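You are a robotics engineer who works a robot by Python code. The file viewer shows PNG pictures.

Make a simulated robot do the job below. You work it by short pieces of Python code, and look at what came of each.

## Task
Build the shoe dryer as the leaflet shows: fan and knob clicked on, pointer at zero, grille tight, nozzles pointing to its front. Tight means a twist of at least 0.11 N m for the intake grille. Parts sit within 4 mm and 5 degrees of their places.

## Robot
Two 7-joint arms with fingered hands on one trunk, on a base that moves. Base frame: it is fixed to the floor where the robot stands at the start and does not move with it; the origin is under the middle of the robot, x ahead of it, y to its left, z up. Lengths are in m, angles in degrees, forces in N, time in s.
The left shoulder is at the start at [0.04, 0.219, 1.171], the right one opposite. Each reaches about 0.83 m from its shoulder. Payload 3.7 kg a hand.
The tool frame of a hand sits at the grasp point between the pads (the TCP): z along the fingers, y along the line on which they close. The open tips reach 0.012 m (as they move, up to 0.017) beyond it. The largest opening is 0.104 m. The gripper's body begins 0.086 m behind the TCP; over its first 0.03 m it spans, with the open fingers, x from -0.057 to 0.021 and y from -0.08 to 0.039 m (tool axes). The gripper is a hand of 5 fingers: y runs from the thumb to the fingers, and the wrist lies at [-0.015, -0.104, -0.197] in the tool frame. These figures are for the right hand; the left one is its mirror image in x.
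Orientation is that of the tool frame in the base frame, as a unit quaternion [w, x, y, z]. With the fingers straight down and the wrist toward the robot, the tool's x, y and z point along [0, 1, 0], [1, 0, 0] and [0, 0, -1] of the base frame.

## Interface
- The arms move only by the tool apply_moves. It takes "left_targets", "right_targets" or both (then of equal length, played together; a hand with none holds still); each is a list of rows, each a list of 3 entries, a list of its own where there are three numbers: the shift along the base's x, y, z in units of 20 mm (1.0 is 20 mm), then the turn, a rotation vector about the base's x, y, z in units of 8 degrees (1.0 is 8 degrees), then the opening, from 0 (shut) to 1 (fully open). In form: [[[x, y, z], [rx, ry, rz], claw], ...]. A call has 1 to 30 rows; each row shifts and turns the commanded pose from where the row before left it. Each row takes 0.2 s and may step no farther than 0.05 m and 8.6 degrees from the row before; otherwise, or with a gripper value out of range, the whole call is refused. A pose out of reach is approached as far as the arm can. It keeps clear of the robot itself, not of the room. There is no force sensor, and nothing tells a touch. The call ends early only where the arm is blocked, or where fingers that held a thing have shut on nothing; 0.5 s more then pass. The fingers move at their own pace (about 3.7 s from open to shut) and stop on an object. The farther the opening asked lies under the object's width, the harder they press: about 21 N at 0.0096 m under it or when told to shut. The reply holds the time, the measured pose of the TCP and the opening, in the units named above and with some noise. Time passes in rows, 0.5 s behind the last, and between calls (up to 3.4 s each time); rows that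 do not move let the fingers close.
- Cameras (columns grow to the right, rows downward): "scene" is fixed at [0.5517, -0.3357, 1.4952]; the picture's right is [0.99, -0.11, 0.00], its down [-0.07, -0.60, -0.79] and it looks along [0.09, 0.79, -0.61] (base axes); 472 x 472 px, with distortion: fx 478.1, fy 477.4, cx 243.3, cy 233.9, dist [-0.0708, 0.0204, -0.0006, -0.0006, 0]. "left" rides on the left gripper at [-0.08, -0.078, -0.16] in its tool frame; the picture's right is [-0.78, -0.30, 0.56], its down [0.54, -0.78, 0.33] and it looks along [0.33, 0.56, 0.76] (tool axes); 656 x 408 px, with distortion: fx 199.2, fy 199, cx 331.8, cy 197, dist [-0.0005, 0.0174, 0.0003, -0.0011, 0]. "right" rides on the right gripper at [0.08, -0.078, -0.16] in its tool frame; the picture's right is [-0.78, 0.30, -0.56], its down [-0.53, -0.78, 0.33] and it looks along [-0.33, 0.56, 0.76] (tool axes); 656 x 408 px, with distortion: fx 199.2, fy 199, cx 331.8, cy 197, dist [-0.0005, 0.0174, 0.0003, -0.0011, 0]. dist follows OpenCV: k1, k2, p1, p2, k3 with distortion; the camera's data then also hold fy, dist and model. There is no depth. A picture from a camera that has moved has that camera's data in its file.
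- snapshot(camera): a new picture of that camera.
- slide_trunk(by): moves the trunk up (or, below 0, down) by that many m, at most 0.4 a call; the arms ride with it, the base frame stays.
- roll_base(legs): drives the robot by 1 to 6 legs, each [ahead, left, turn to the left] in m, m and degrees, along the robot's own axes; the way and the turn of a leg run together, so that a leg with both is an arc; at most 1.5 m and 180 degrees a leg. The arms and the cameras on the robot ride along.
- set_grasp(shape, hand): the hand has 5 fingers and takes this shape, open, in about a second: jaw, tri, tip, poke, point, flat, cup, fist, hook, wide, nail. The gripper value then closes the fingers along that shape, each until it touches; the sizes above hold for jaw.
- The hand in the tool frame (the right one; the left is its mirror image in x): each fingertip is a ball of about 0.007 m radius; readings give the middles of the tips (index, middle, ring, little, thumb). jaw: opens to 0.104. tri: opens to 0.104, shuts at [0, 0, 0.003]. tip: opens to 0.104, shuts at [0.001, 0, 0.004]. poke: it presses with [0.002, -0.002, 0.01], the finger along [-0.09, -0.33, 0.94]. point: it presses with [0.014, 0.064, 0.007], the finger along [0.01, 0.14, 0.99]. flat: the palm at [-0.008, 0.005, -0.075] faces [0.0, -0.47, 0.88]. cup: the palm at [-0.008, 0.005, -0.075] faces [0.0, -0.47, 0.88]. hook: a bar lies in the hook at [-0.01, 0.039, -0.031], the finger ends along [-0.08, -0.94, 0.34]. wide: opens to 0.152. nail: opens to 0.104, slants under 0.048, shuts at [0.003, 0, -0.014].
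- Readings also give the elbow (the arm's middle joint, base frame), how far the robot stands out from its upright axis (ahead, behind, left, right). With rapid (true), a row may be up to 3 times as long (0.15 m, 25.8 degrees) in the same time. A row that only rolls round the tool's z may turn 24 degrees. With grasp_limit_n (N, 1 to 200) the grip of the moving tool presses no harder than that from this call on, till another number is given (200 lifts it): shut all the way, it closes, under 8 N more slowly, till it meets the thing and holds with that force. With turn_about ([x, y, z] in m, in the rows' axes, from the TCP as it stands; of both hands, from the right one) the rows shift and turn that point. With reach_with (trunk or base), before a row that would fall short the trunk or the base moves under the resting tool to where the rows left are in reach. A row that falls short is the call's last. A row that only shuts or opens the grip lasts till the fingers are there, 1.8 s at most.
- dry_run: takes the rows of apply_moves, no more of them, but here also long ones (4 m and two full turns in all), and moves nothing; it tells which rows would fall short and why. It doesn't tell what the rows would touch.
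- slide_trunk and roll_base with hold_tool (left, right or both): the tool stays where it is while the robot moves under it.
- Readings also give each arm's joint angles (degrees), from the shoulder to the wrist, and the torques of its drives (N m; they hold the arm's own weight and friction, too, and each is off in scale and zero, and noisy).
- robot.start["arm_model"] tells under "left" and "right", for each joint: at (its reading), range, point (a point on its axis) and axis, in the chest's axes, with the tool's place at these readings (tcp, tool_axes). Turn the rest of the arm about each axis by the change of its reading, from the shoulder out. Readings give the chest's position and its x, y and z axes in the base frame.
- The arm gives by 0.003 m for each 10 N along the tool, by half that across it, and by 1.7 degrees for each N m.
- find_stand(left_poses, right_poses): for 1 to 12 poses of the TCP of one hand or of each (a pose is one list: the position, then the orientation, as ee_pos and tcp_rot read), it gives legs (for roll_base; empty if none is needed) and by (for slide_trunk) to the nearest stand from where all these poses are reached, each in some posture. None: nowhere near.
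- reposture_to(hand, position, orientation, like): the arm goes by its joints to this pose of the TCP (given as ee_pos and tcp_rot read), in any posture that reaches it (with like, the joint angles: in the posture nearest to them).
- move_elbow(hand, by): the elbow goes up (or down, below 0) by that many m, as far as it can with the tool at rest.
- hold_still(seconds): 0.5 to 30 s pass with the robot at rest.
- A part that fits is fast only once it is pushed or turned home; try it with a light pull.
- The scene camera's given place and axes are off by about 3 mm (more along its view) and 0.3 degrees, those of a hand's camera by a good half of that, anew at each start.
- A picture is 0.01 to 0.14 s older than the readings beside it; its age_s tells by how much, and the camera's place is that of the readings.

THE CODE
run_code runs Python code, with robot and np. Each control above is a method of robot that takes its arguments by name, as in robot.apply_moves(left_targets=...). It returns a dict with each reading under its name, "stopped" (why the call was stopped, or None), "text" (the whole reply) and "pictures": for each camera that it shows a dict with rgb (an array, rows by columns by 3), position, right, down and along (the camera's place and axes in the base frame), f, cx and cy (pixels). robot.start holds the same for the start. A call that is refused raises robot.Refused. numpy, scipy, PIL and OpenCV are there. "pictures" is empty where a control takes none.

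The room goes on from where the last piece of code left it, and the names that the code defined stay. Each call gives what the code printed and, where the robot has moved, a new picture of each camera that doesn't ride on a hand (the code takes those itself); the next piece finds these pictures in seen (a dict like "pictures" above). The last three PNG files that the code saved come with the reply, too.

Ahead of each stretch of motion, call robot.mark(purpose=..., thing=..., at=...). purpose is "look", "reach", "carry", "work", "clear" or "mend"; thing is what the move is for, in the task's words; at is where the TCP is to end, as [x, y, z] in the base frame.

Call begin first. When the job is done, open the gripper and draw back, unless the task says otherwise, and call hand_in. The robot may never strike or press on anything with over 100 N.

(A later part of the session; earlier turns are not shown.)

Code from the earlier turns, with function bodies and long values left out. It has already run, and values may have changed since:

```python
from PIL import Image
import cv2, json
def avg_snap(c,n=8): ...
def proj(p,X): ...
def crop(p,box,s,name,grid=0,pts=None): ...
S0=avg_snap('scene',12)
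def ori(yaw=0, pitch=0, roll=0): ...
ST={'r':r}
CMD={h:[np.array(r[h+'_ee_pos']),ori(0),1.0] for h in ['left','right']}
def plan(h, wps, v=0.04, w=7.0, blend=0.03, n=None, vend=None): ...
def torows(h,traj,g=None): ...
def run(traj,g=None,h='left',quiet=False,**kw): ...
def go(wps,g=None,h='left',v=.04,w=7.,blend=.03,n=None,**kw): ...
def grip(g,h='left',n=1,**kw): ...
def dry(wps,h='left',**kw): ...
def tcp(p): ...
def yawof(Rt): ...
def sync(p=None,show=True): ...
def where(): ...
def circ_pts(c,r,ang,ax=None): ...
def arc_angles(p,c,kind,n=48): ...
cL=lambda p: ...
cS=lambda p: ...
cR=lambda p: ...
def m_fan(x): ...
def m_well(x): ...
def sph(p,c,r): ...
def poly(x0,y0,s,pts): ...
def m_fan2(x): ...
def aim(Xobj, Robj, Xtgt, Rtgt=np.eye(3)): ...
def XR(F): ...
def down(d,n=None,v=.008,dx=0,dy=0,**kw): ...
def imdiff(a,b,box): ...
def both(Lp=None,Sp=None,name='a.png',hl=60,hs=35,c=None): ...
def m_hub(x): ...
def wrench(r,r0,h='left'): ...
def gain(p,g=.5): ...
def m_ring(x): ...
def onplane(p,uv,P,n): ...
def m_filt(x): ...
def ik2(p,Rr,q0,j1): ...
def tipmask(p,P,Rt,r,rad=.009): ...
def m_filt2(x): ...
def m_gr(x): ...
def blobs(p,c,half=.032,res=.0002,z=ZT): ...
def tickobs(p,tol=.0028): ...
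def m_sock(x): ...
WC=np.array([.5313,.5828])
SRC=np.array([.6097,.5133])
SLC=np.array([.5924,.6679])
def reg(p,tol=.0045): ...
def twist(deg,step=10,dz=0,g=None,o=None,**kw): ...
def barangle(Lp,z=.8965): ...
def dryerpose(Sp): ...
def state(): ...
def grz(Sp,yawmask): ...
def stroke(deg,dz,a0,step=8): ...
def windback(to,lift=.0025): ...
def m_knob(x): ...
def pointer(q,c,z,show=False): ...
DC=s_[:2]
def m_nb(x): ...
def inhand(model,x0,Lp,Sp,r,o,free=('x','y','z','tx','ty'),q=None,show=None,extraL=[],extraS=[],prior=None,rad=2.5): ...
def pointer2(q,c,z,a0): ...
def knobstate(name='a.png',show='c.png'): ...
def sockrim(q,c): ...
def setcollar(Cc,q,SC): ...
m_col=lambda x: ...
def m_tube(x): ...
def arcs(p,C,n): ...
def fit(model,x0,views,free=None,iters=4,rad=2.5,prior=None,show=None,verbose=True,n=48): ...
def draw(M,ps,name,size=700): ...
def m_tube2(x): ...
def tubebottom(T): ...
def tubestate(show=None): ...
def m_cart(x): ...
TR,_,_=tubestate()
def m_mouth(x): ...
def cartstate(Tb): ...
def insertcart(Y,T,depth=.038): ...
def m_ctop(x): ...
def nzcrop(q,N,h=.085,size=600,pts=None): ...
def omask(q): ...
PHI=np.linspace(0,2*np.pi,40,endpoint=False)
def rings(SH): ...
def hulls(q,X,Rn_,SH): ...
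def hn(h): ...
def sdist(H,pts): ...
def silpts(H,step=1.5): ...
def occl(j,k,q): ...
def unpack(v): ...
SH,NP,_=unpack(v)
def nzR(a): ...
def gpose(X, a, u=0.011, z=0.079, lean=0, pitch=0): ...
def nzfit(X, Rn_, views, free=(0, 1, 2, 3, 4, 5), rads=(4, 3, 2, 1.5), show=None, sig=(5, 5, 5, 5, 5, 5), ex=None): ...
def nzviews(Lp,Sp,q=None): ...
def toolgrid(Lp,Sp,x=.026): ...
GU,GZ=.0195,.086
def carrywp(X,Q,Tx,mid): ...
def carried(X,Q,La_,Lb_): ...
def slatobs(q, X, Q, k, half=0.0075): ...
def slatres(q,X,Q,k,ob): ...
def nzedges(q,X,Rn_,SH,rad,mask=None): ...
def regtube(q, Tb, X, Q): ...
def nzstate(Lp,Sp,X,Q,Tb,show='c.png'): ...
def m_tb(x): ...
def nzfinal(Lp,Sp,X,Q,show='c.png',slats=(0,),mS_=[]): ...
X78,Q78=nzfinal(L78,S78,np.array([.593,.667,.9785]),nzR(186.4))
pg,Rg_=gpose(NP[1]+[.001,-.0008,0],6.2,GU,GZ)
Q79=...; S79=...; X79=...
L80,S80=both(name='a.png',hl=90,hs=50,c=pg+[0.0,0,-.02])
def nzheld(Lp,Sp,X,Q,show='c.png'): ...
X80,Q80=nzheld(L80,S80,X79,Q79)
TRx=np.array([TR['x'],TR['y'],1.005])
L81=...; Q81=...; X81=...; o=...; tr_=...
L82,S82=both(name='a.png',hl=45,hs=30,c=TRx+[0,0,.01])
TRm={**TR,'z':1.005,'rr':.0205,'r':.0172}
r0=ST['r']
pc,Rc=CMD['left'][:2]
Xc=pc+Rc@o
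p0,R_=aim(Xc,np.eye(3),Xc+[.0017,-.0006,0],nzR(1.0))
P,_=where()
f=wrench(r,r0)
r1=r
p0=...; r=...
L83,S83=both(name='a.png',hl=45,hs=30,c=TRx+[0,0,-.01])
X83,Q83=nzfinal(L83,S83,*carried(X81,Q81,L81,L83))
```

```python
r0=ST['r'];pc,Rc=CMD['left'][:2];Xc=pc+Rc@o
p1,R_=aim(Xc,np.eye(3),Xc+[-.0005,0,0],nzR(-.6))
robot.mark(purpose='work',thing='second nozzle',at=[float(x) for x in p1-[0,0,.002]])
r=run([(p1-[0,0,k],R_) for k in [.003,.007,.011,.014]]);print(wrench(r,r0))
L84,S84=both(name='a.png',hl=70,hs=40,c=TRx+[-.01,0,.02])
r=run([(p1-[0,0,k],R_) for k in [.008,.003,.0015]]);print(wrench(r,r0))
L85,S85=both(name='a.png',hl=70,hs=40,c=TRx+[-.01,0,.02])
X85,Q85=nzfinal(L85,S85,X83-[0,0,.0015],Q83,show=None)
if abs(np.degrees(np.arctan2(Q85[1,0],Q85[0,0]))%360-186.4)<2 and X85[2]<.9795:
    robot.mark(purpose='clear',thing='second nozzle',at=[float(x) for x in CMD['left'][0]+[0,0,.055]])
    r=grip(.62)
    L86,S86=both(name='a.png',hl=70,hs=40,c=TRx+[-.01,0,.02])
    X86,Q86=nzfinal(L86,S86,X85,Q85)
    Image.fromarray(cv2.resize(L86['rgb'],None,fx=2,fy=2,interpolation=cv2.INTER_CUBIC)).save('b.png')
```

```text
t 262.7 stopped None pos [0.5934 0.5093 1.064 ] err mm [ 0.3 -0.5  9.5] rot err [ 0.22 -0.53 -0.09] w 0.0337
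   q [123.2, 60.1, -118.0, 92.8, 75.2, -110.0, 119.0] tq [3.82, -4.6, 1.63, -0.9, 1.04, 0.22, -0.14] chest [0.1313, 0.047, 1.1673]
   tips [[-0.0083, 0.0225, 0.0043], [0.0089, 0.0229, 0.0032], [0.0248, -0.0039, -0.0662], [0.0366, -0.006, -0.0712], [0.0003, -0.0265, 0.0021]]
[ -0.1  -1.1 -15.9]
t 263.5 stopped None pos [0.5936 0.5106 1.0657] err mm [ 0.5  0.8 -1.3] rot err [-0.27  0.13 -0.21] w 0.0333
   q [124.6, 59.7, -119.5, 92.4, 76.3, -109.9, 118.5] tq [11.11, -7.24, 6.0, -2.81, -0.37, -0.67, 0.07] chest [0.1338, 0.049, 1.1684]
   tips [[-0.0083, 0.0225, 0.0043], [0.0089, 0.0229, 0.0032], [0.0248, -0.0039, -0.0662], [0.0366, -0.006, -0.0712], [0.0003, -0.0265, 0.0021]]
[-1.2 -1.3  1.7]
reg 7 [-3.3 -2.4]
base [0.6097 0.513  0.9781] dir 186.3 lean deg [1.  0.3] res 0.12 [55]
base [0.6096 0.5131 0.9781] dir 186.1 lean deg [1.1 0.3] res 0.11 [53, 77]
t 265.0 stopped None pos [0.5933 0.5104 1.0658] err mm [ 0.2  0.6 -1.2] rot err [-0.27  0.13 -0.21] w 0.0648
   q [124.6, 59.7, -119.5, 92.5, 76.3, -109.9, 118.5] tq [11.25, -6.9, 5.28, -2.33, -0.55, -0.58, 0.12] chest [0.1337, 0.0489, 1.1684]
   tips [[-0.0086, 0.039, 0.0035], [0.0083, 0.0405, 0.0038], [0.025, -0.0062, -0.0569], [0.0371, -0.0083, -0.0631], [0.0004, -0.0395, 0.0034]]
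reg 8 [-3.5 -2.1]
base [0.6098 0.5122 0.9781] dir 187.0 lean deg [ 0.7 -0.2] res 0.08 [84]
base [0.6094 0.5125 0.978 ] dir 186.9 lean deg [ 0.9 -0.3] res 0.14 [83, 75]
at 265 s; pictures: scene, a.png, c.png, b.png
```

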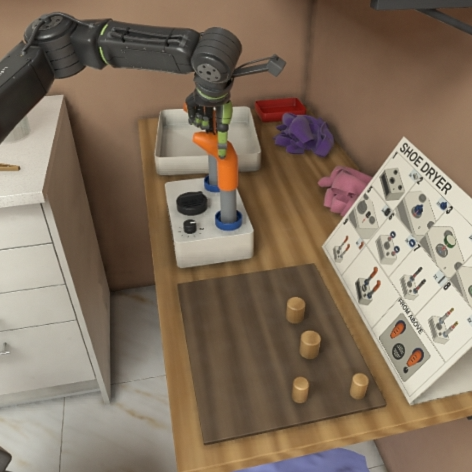

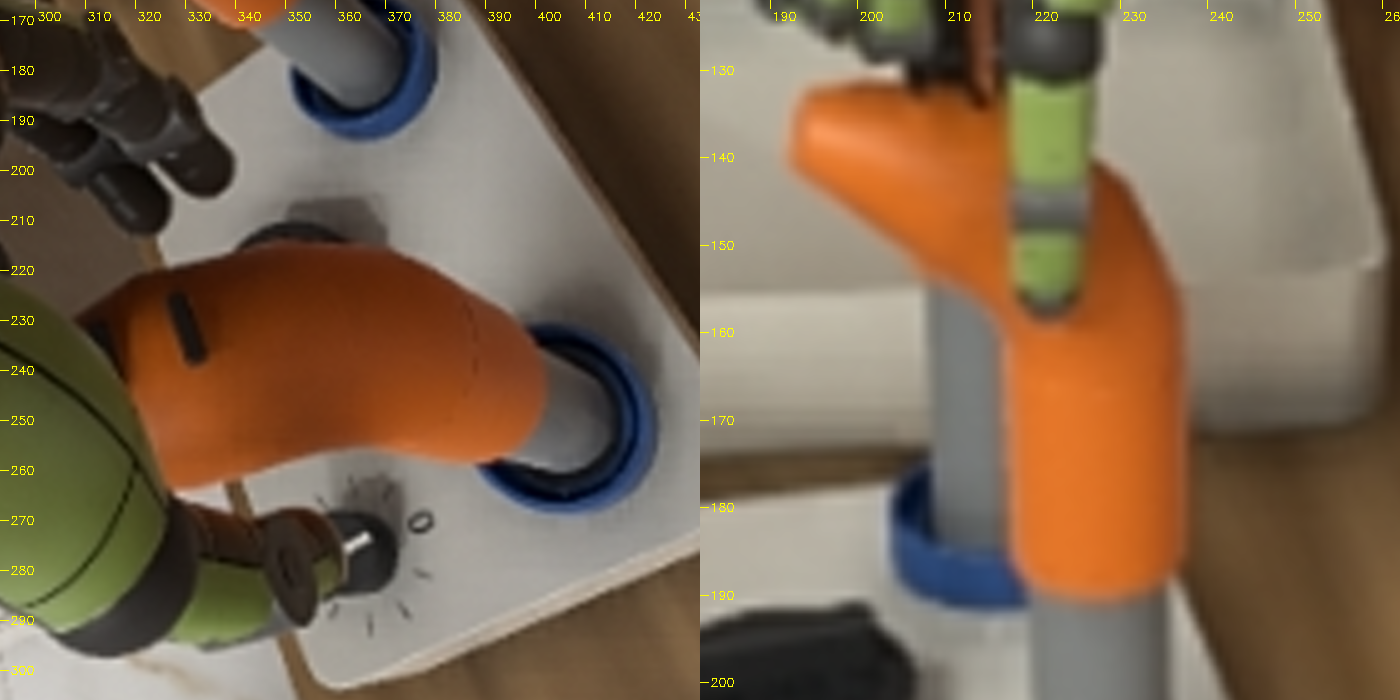

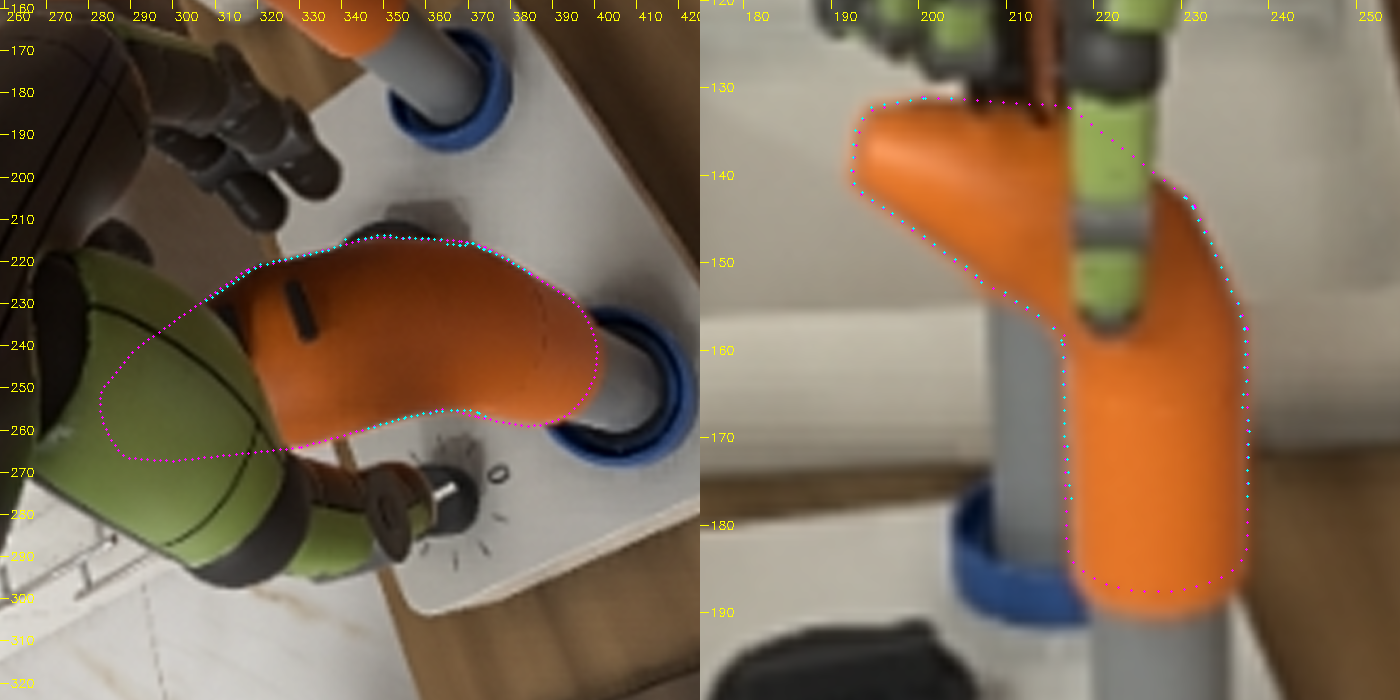

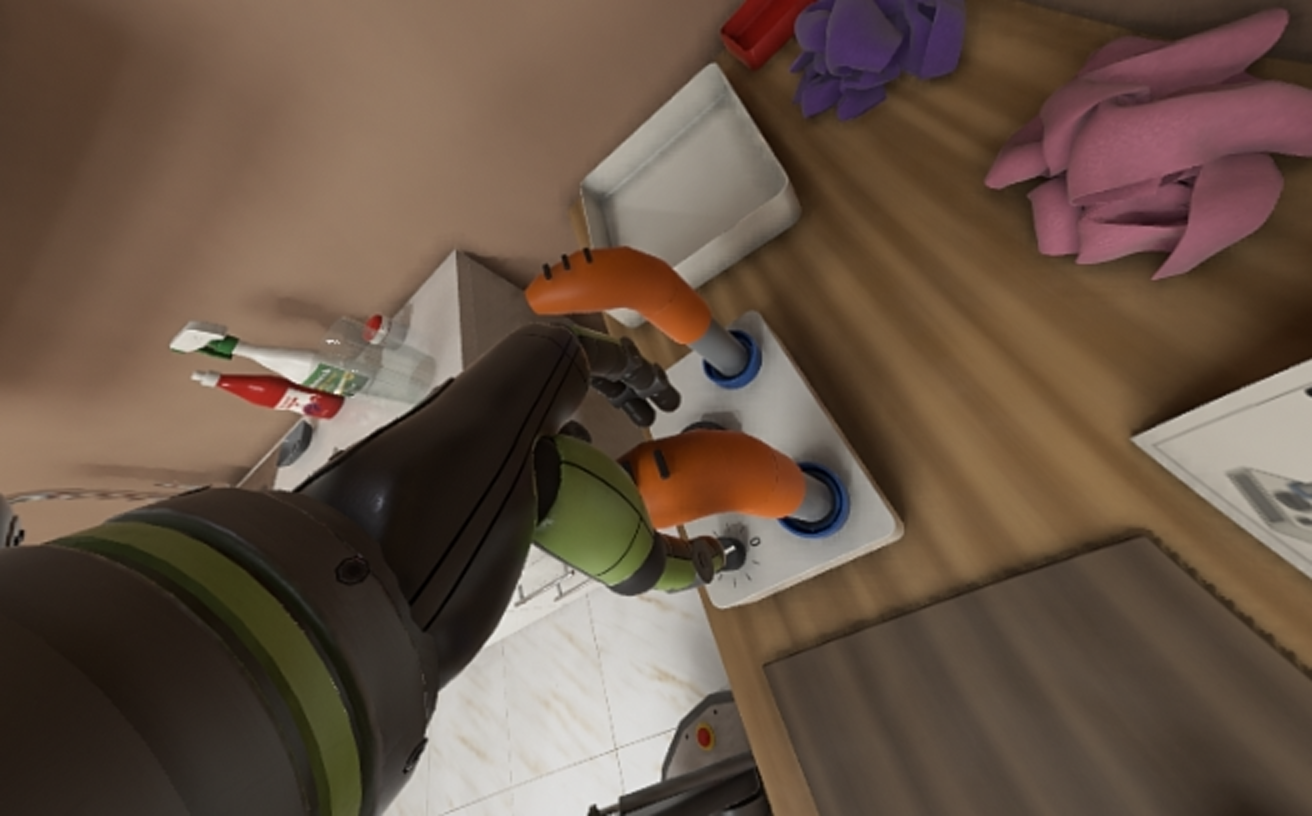

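```python
qL=reg(L86);qS=cS(S79)
ringm=lambda q,X:cv2.convexHull(np.vstack([proj(q,circ_pts(X+[0,0,h],.0215,PHI)) for h in(-.008,0.001)]).astype(np.float32)).reshape(-1,2)
X1f,Q1f=nzfit(X78,Q78,[(qL,[ringm(qL,X78)]),(qS,[np.array([[170,132],[240,132],[240,200],[170,200]])])],rads=(3,2,1.5),show='c.png')
nzfit(X78,Q78,[(qL,[ringm(qL,X78)])],free=(0,1,3,4,5),rads=(3,2,1.5))
P,Rt=tcp(L86);q0_=cL(L86);ims=[]
for p,yw in [([.50,.38,1.11],85),([.42,.50,1.08],30),([.40,.56,1.06],15),([.46,.40,1.08],60)]:
    R_=ori(yw);D=R_@Rt.T
    q={**q0_,'position':np.array(p)+D@(q0_['position']-P),**{k:D@np.array(q0_[k]) for k in('right','down','along')}}
    pts=np.vstack([silpts(hulls(q,X78,Q78,SH))[0],silpts(hulls(q,X86,Q86,SH))[0],proj(q,circ_pts(np.r_[DC[:2],.89],.02,PHI)),proj(q,circ_pts(np.r_[WC[:2],.9],.035,PHI))])
    ims.append(crop(L86,(0,0,656,408),1,None,0,pts))
    print(p,yw);dry([(CMD['left'][0]+[0,0,.058],None),(np.r_[(CMD['left'][0][:2]+2*np.array(p[:2]))/3,1.12],ori((96+2*yw)/3)),(p,R_)],blend=.015)
Image.fromarray(np.vstack([np.hstack(ims[:2]),np.hstack(ims[2:])])).save('a.png')
```

```text
reg 8 [-3.5 -2.1]
base [0.5918 0.6713 0.9781] dir 183.7 lean deg [ 1.7 -4.3] res 0.13 [126, 63]
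base [0.5914 0.6723 0.9784] dir 183.4 lean deg [ 2.  -5.1] res 0.15 [125]
[0.5, 0.38, 1.11] 85
every row is in reach
left fingertips at the last pose, as now bent (base frame): [[0.512, 0.419, 1.106], [0.496, 0.421, 1.106], [0.475, 0.377, 1.167], [0.462, 0.376, 1.173], [0.496, 0.341, 1.107]]
[0.42, 0.5, 1.08] 30
every row is in reach
left fingertips at the last pose, as now bent (base frame): [[0.459, 0.512, 1.075], [0.451, 0.528, 1.075], [0.403, 0.52, 1.136], [0.395, 0.529, 1.142], [0.386, 0.481, 1.076]]
[0.4, 0.56, 1.06] 15
every row is in reach
left fingertips at the last pose, as now bent (base frame): [[0.44, 0.562, 1.056], [0.436, 0.579, 1.056], [0.387, 0.584, 1.117], [0.382, 0.595, 1.123], [0.361, 0.551, 1.057]]
[0.46, 0.4, 1.08] 60
every row is in reach
left fingertips at the last pose, as now bent (base frame): [[0.487, 0.43, 1.076], [0.473, 0.439, 1.076], [0.435, 0.408, 1.137], [0.424, 0.413, 1.143], [0.44, 0.366, 1.077]]
at 265 s; pictures: scene, c.png, a.png
```

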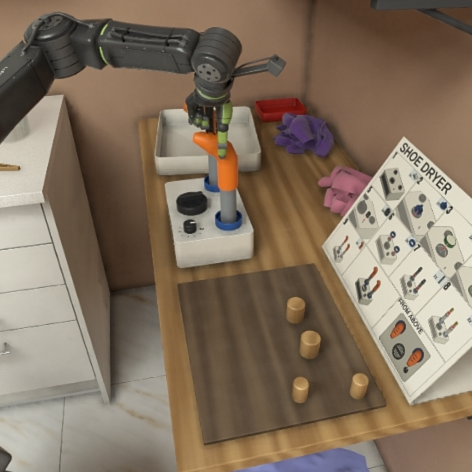

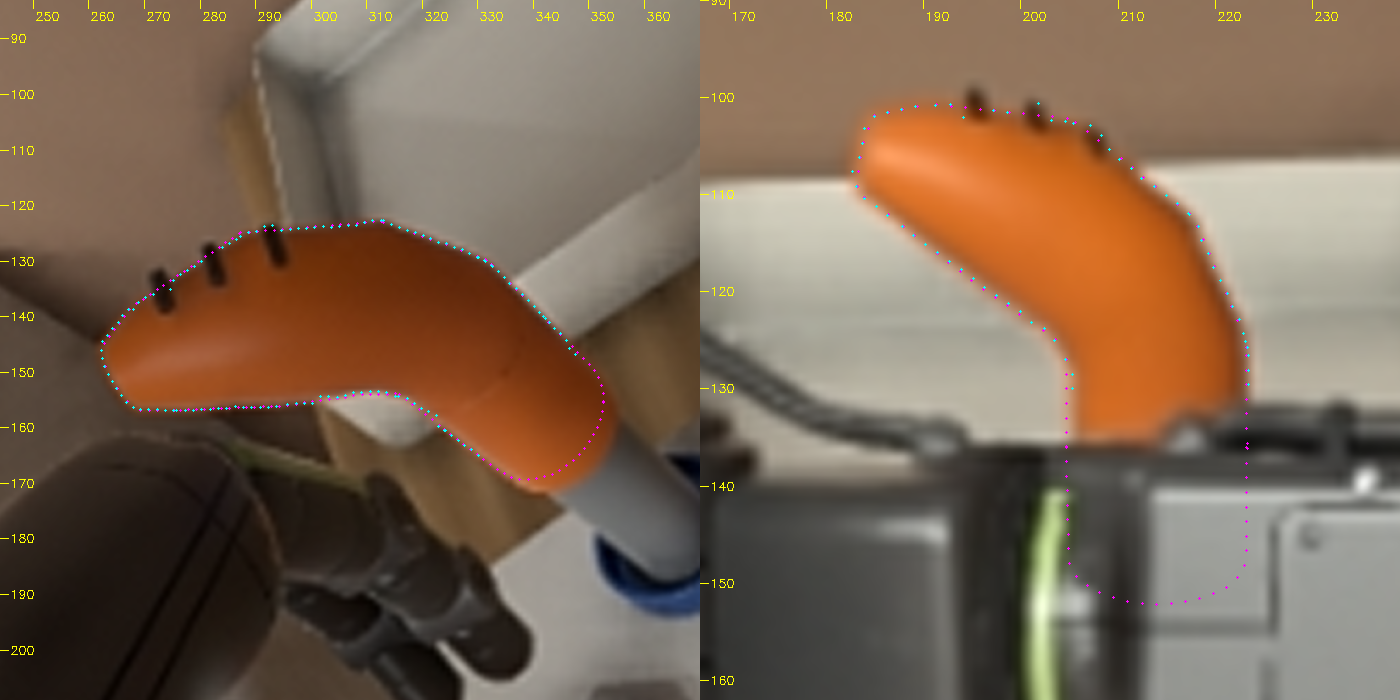

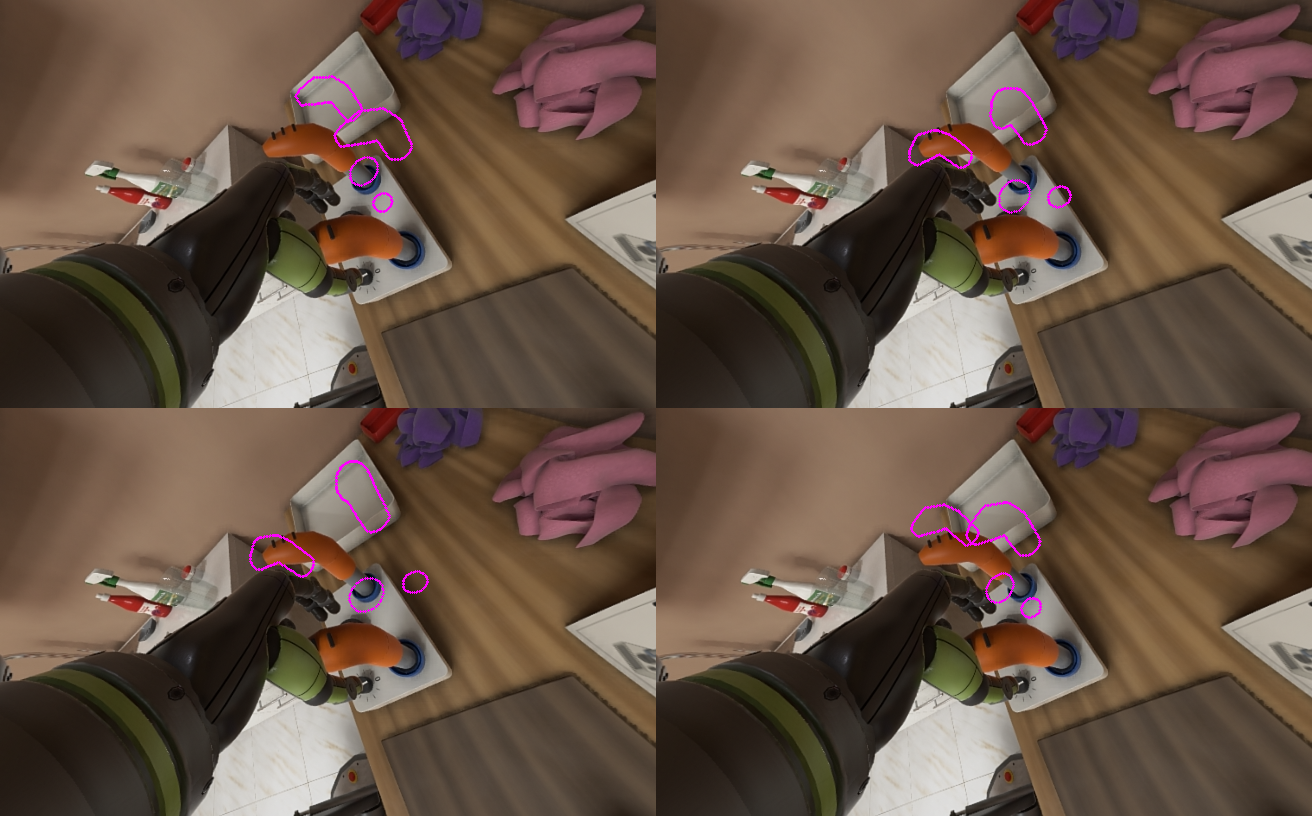

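```python
pe_=np.array([.40,.53,1.10])
wp=[(CMD['left'][0]+[0,0,.06],None),([.46,.525,1.125],ori(42)),(pe_,ori(18))]
tr_=plan('left',wp,blend=.015);print(np.round([t[0] for t in tr_],3))
d=robot.dry_run(left_targets=torows('left',tr_))['text'];print(d)
if d.startswith('every row'):
    robot.mark(purpose='clear',thing='shoe dryer',at=[float(x) for x in pe_])
    r=run(tr_,g=[.62,.62,.7,.8,.9,1.])
    L87=avg_snap('left',5);S87=avg_snap('scene',6)
    Image.fromarray(cv2.resize(L87['rgb'],None,fx=2,fy=2,interpolation=cv2.INTER_CUBIC)).save('b.png')
    qL=reg(L87);qS=cS(S87)
    X2f,Q2f=nzfit(X86,Q86,[(qL,[ringm(qL,X86)]),(qS,[ringm(qS,X86)])],rads=(3,2,1.5),show='a.png')
    X1f,Q1f=nzfit(X78,Q78,[(qL,[ringm(qL,X78)]),(qS,[ringm(qS,X78)]+hulls(qS,X2f,Q2f,SH))],rads=(3,2,1.5),show='c.png')
```

```text
[[0.593 0.51  1.082]
 [0.593 0.51  1.113]
 [0.583 0.511 1.127]
 [0.566 0.513 1.127]
 [0.55  0.515 1.126]
 [0.533 0.517 1.126]
 [0.517 0.519 1.126]
 [0.5   0.52  1.126]
 [0.483 0.522 1.125]
 [0.467 0.524 1.125]
 [0.45  0.526 1.121]
 [0.434 0.527 1.114]
 [0.417 0.529 1.107]
 [0.406 0.53  1.102]
 [0.4   0.53  1.1  ]]
every row is in reach
left fingertips at the last pose, as now bent (base frame): [[0.44, 0.534, 1.096], [0.436, 0.551, 1.096], [0.387, 0.553, 1.157], [0.381, 0.564, 1.163], [0.362, 0.519, 1.097]]
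t 269.2 stopped None pos [0.4007 0.5293 1.0995] err mm [ 0.7 -0.7 -0.5] rot err [ 0.12 -0.23 -0.02] w 0.0957
   q [135.0, 114.0, -89.2, 128.5, 82.1, -102.1, 27.3] tq [-0.15, -10.76, 3.74, -1.35, -0.31, 0.46, 0.15] chest [0.1319, 0.0503, 1.1682]
   tips [[-0.0087, 0.059, 0.0029], [0.0076, 0.0591, 0.0044], [0.0243, -0.007, -0.0555], [0.0361, -0.0085, -0.0624], [0.0001, -0.0584, 0.0014]]
reg 8 [-2.3 -0.3]
base [0.6098 0.5114 0.9775] dir 187.0 lean deg [0.5 1. ] res 0.21 [62, 84]
base [0.5929 0.6661 0.9769] dir 185.3 lean deg [0.9 0.5] res 0.15 [48, 68]
at 270 s; pictures: scene, b.png, a.png, c.png
```

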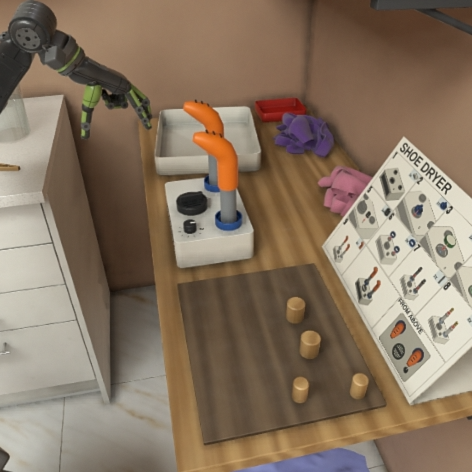

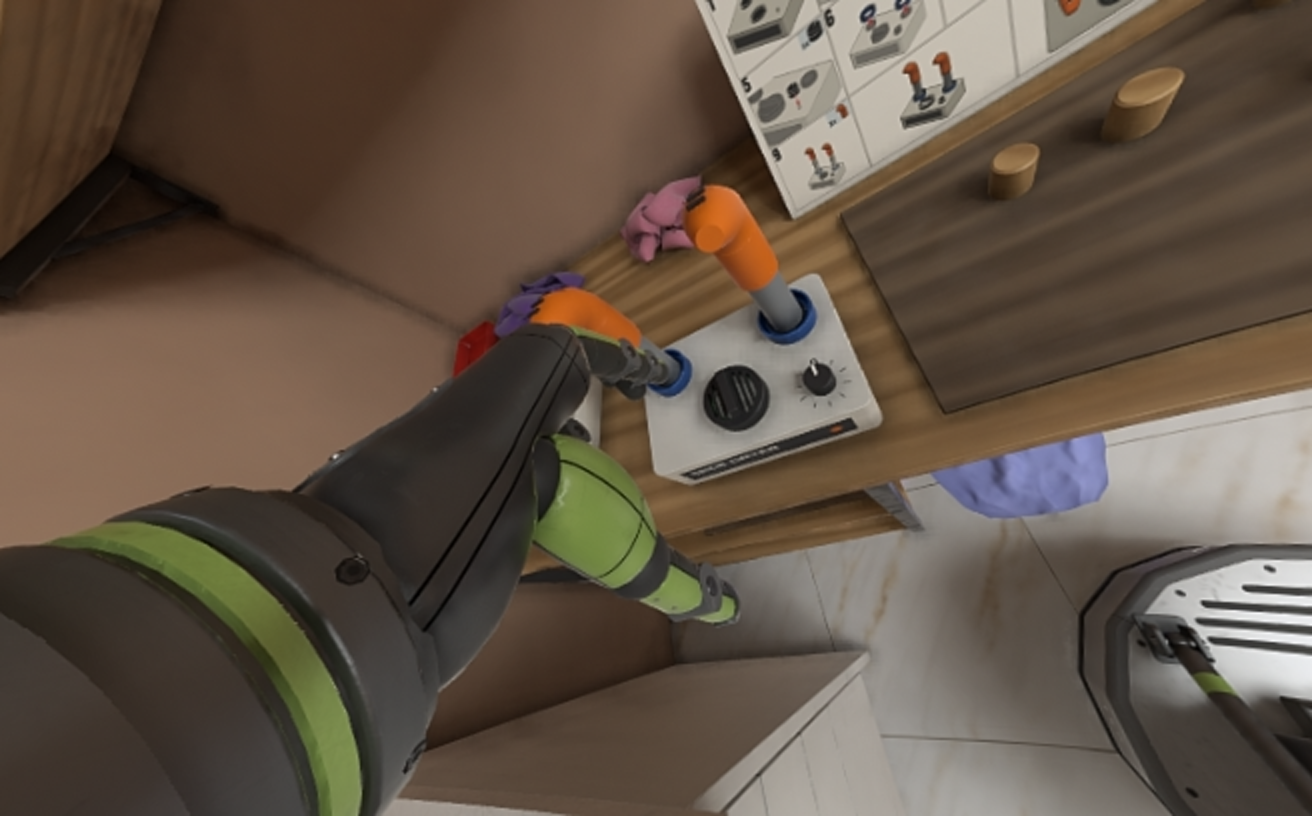

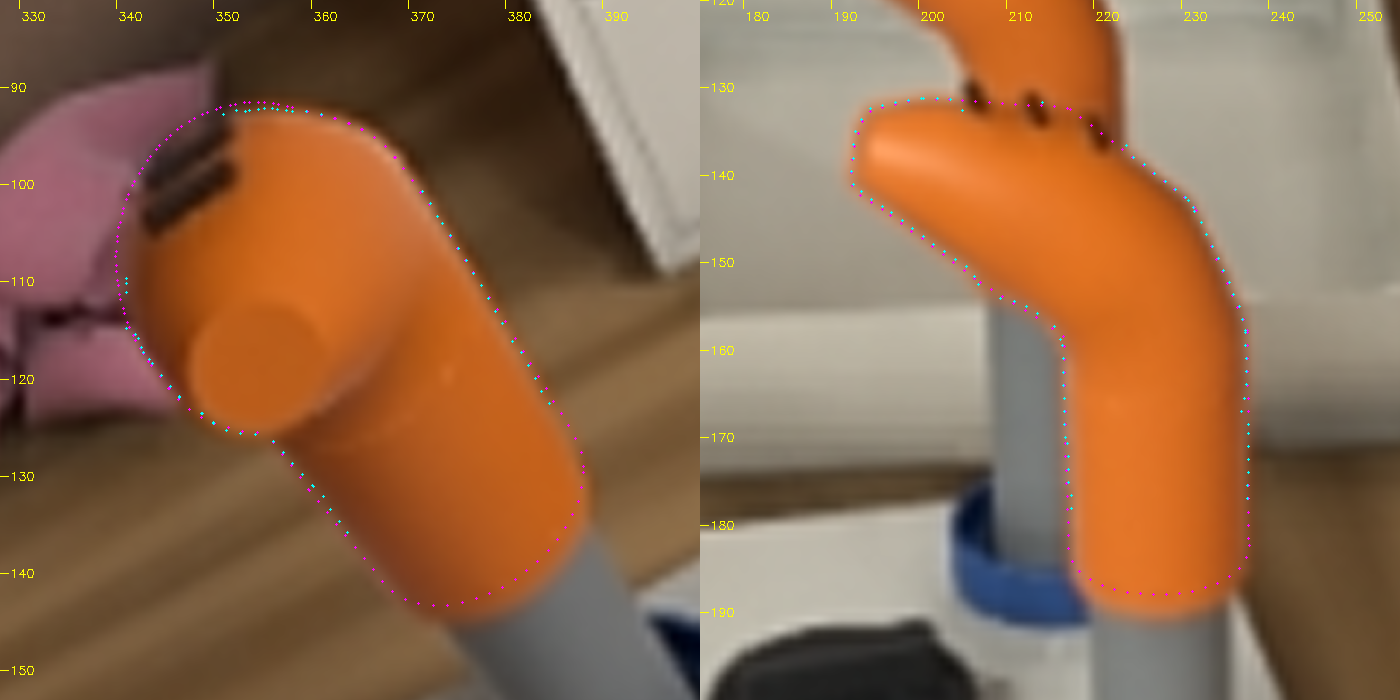

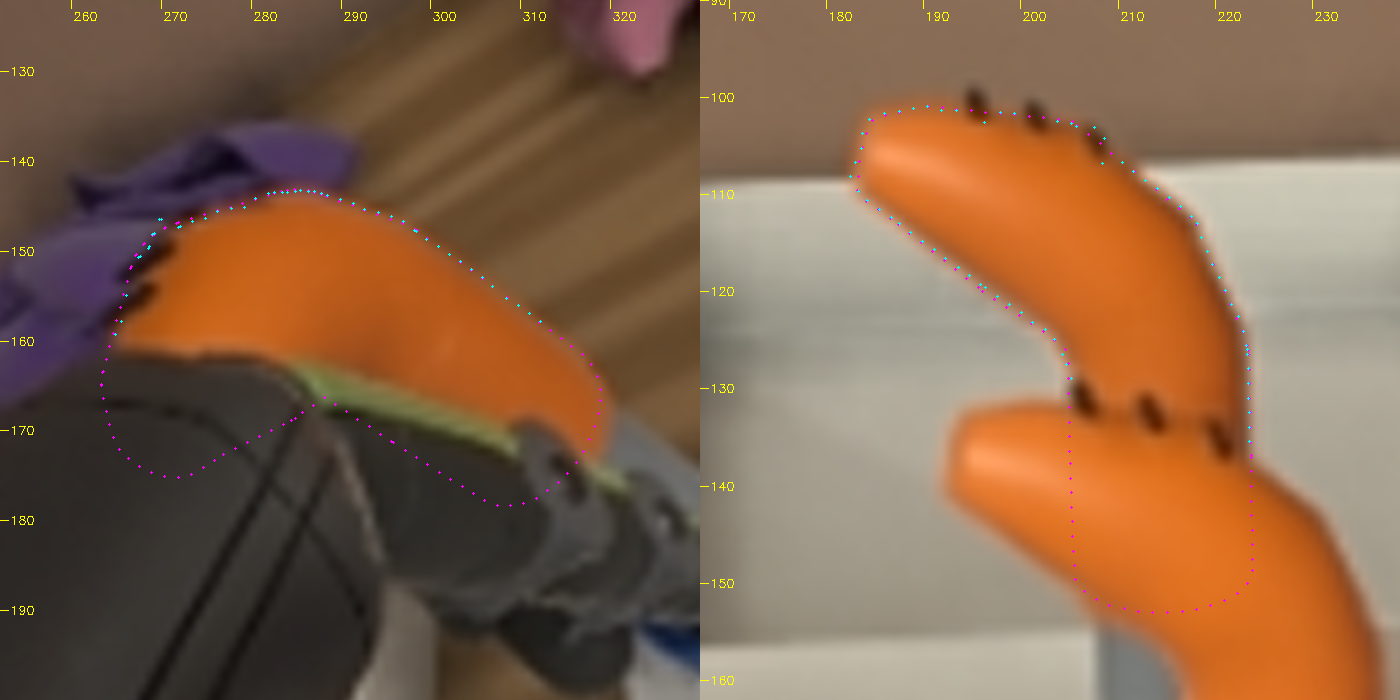

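```python
q6=reg(L86)
nzfit(X1f,Q1f,[(qL,[ringm(qL,X78)]),(q6,[ringm(q6,X78)]),(qS,[ringm(qS,X78)]+hulls(qS,X2f,Q2f,SH))],rads=(3,2,1.5))
for q in (qL,reg(L85),qS):
    try: print('pointer',pointer2(q,DC,.8955,6))
    except Exception as e: print(e)
print('dryer yaw',np.degrees(np.arctan2(*(np.array(SLC)[:2]-np.array(SRC)[:2])[::-1]))-90)
Image.fromarray(np.hstack([cv2.resize(x['rgb'],None,fx=1.7,fy=1.7,interpolation=cv2.INTER_CUBIC) for x in (S0,S87)])).save('a.png')
Image.fromarray(np.hstack([crop(S87,(140,90,290,275),4.5,None),crop(L87,(260,75,450,260),4.5,None)])).save('b.png')
```

```text
reg 8 [-3.5 -2.1]
base [0.5934 0.667  0.9778] dir 185.2 lean deg [ 0.3 -0.5] res 0.17 [49, 123, 68]
reg 7 [-3.3 -2.4]
pointer axis 9.2, from centre 8.0
pointer 9.214426508626202
pointer axis 6.6, from centre 7.5
pointer 6.643798701554798
pointer axis 6.8, from centre 5.4
pointer 6.772748118752553
dryer yaw 6.384931821621251
at 270 s; pictures: a.png, b.png
```

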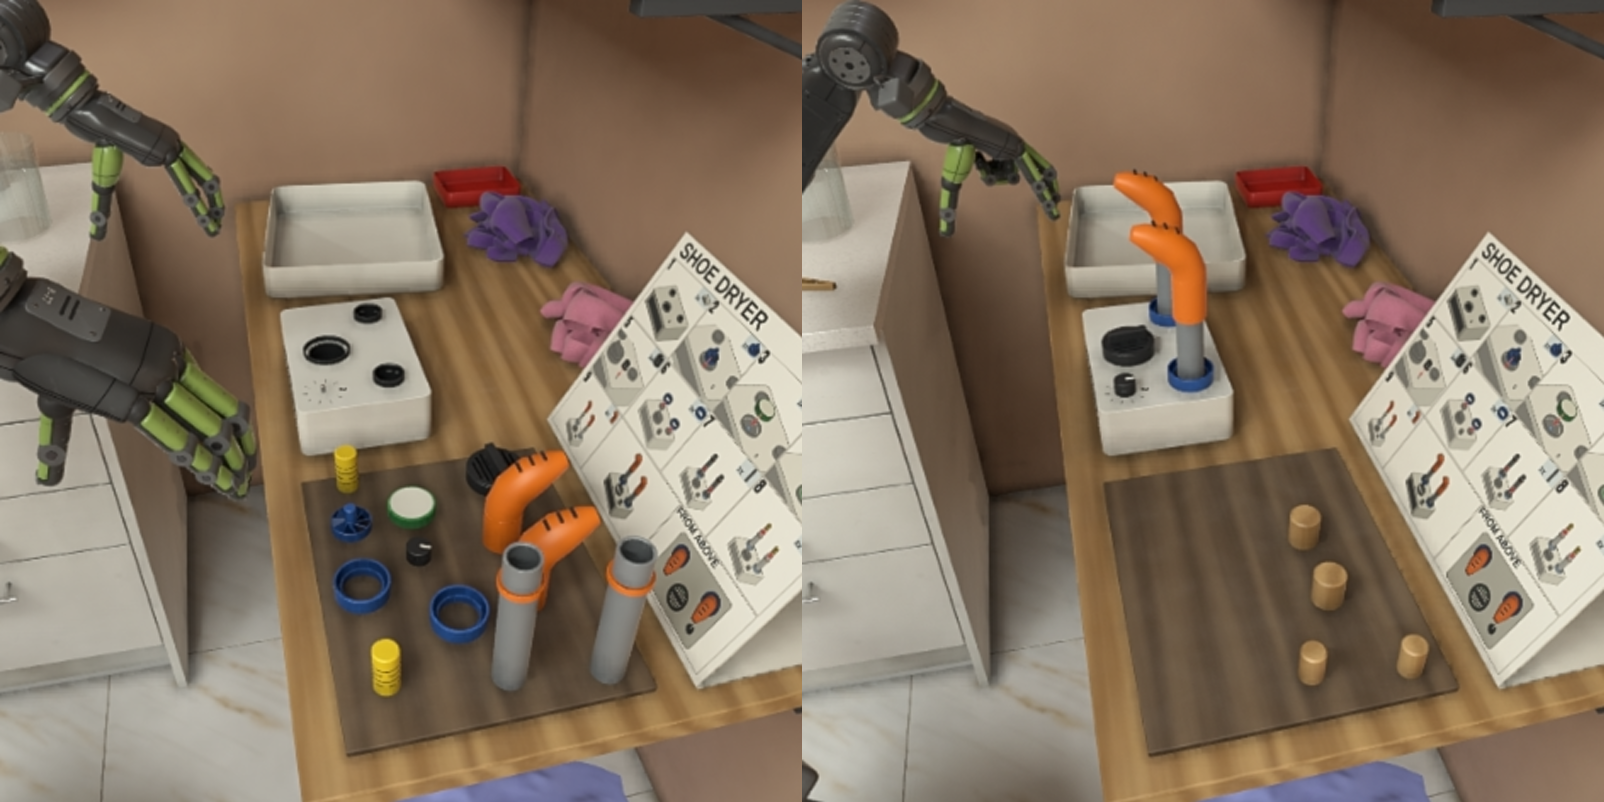

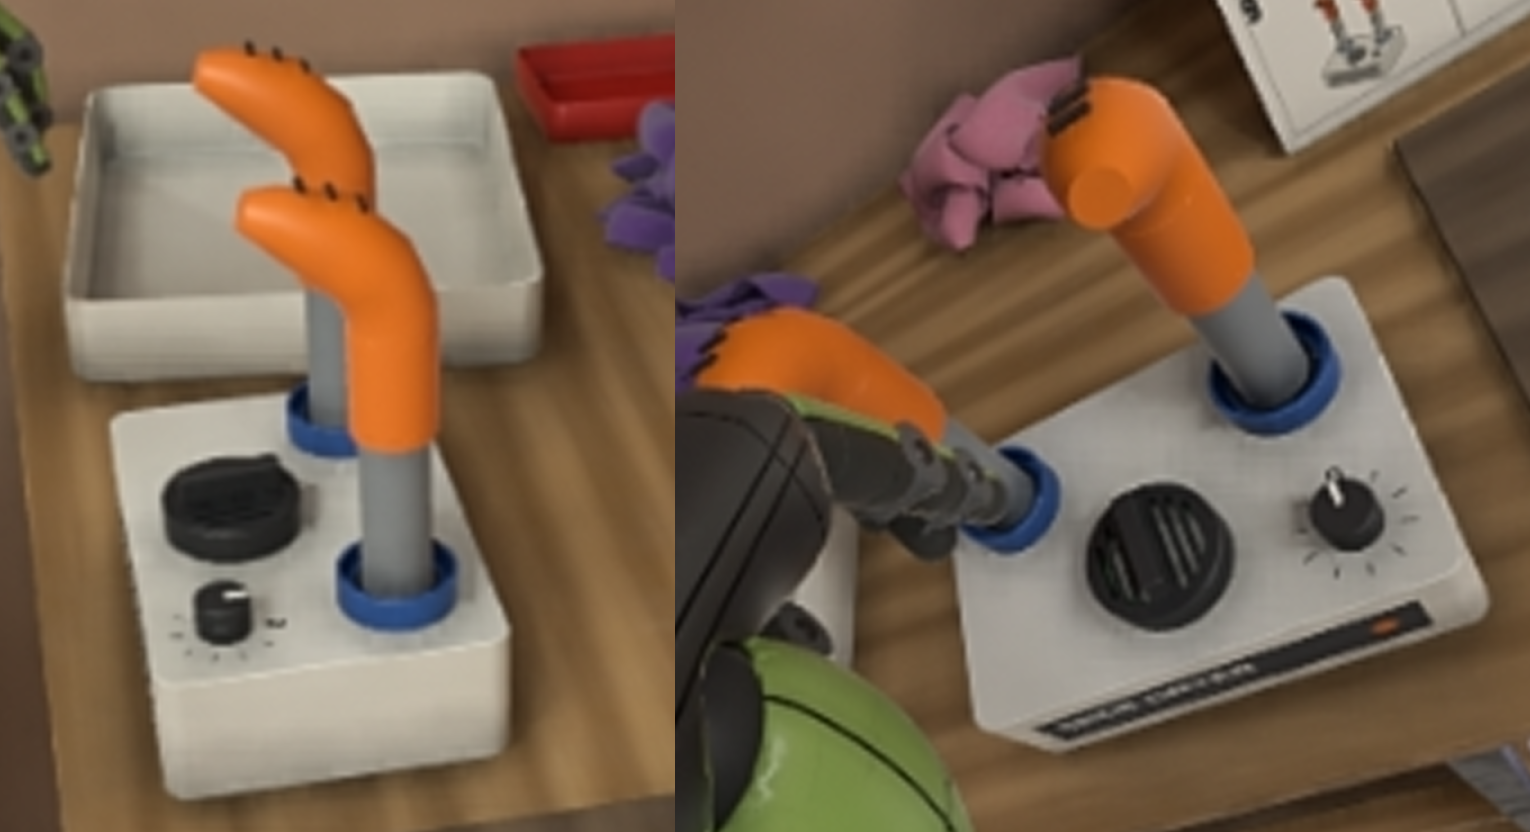

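Request:
hand_in()

```text
Handed in.
```

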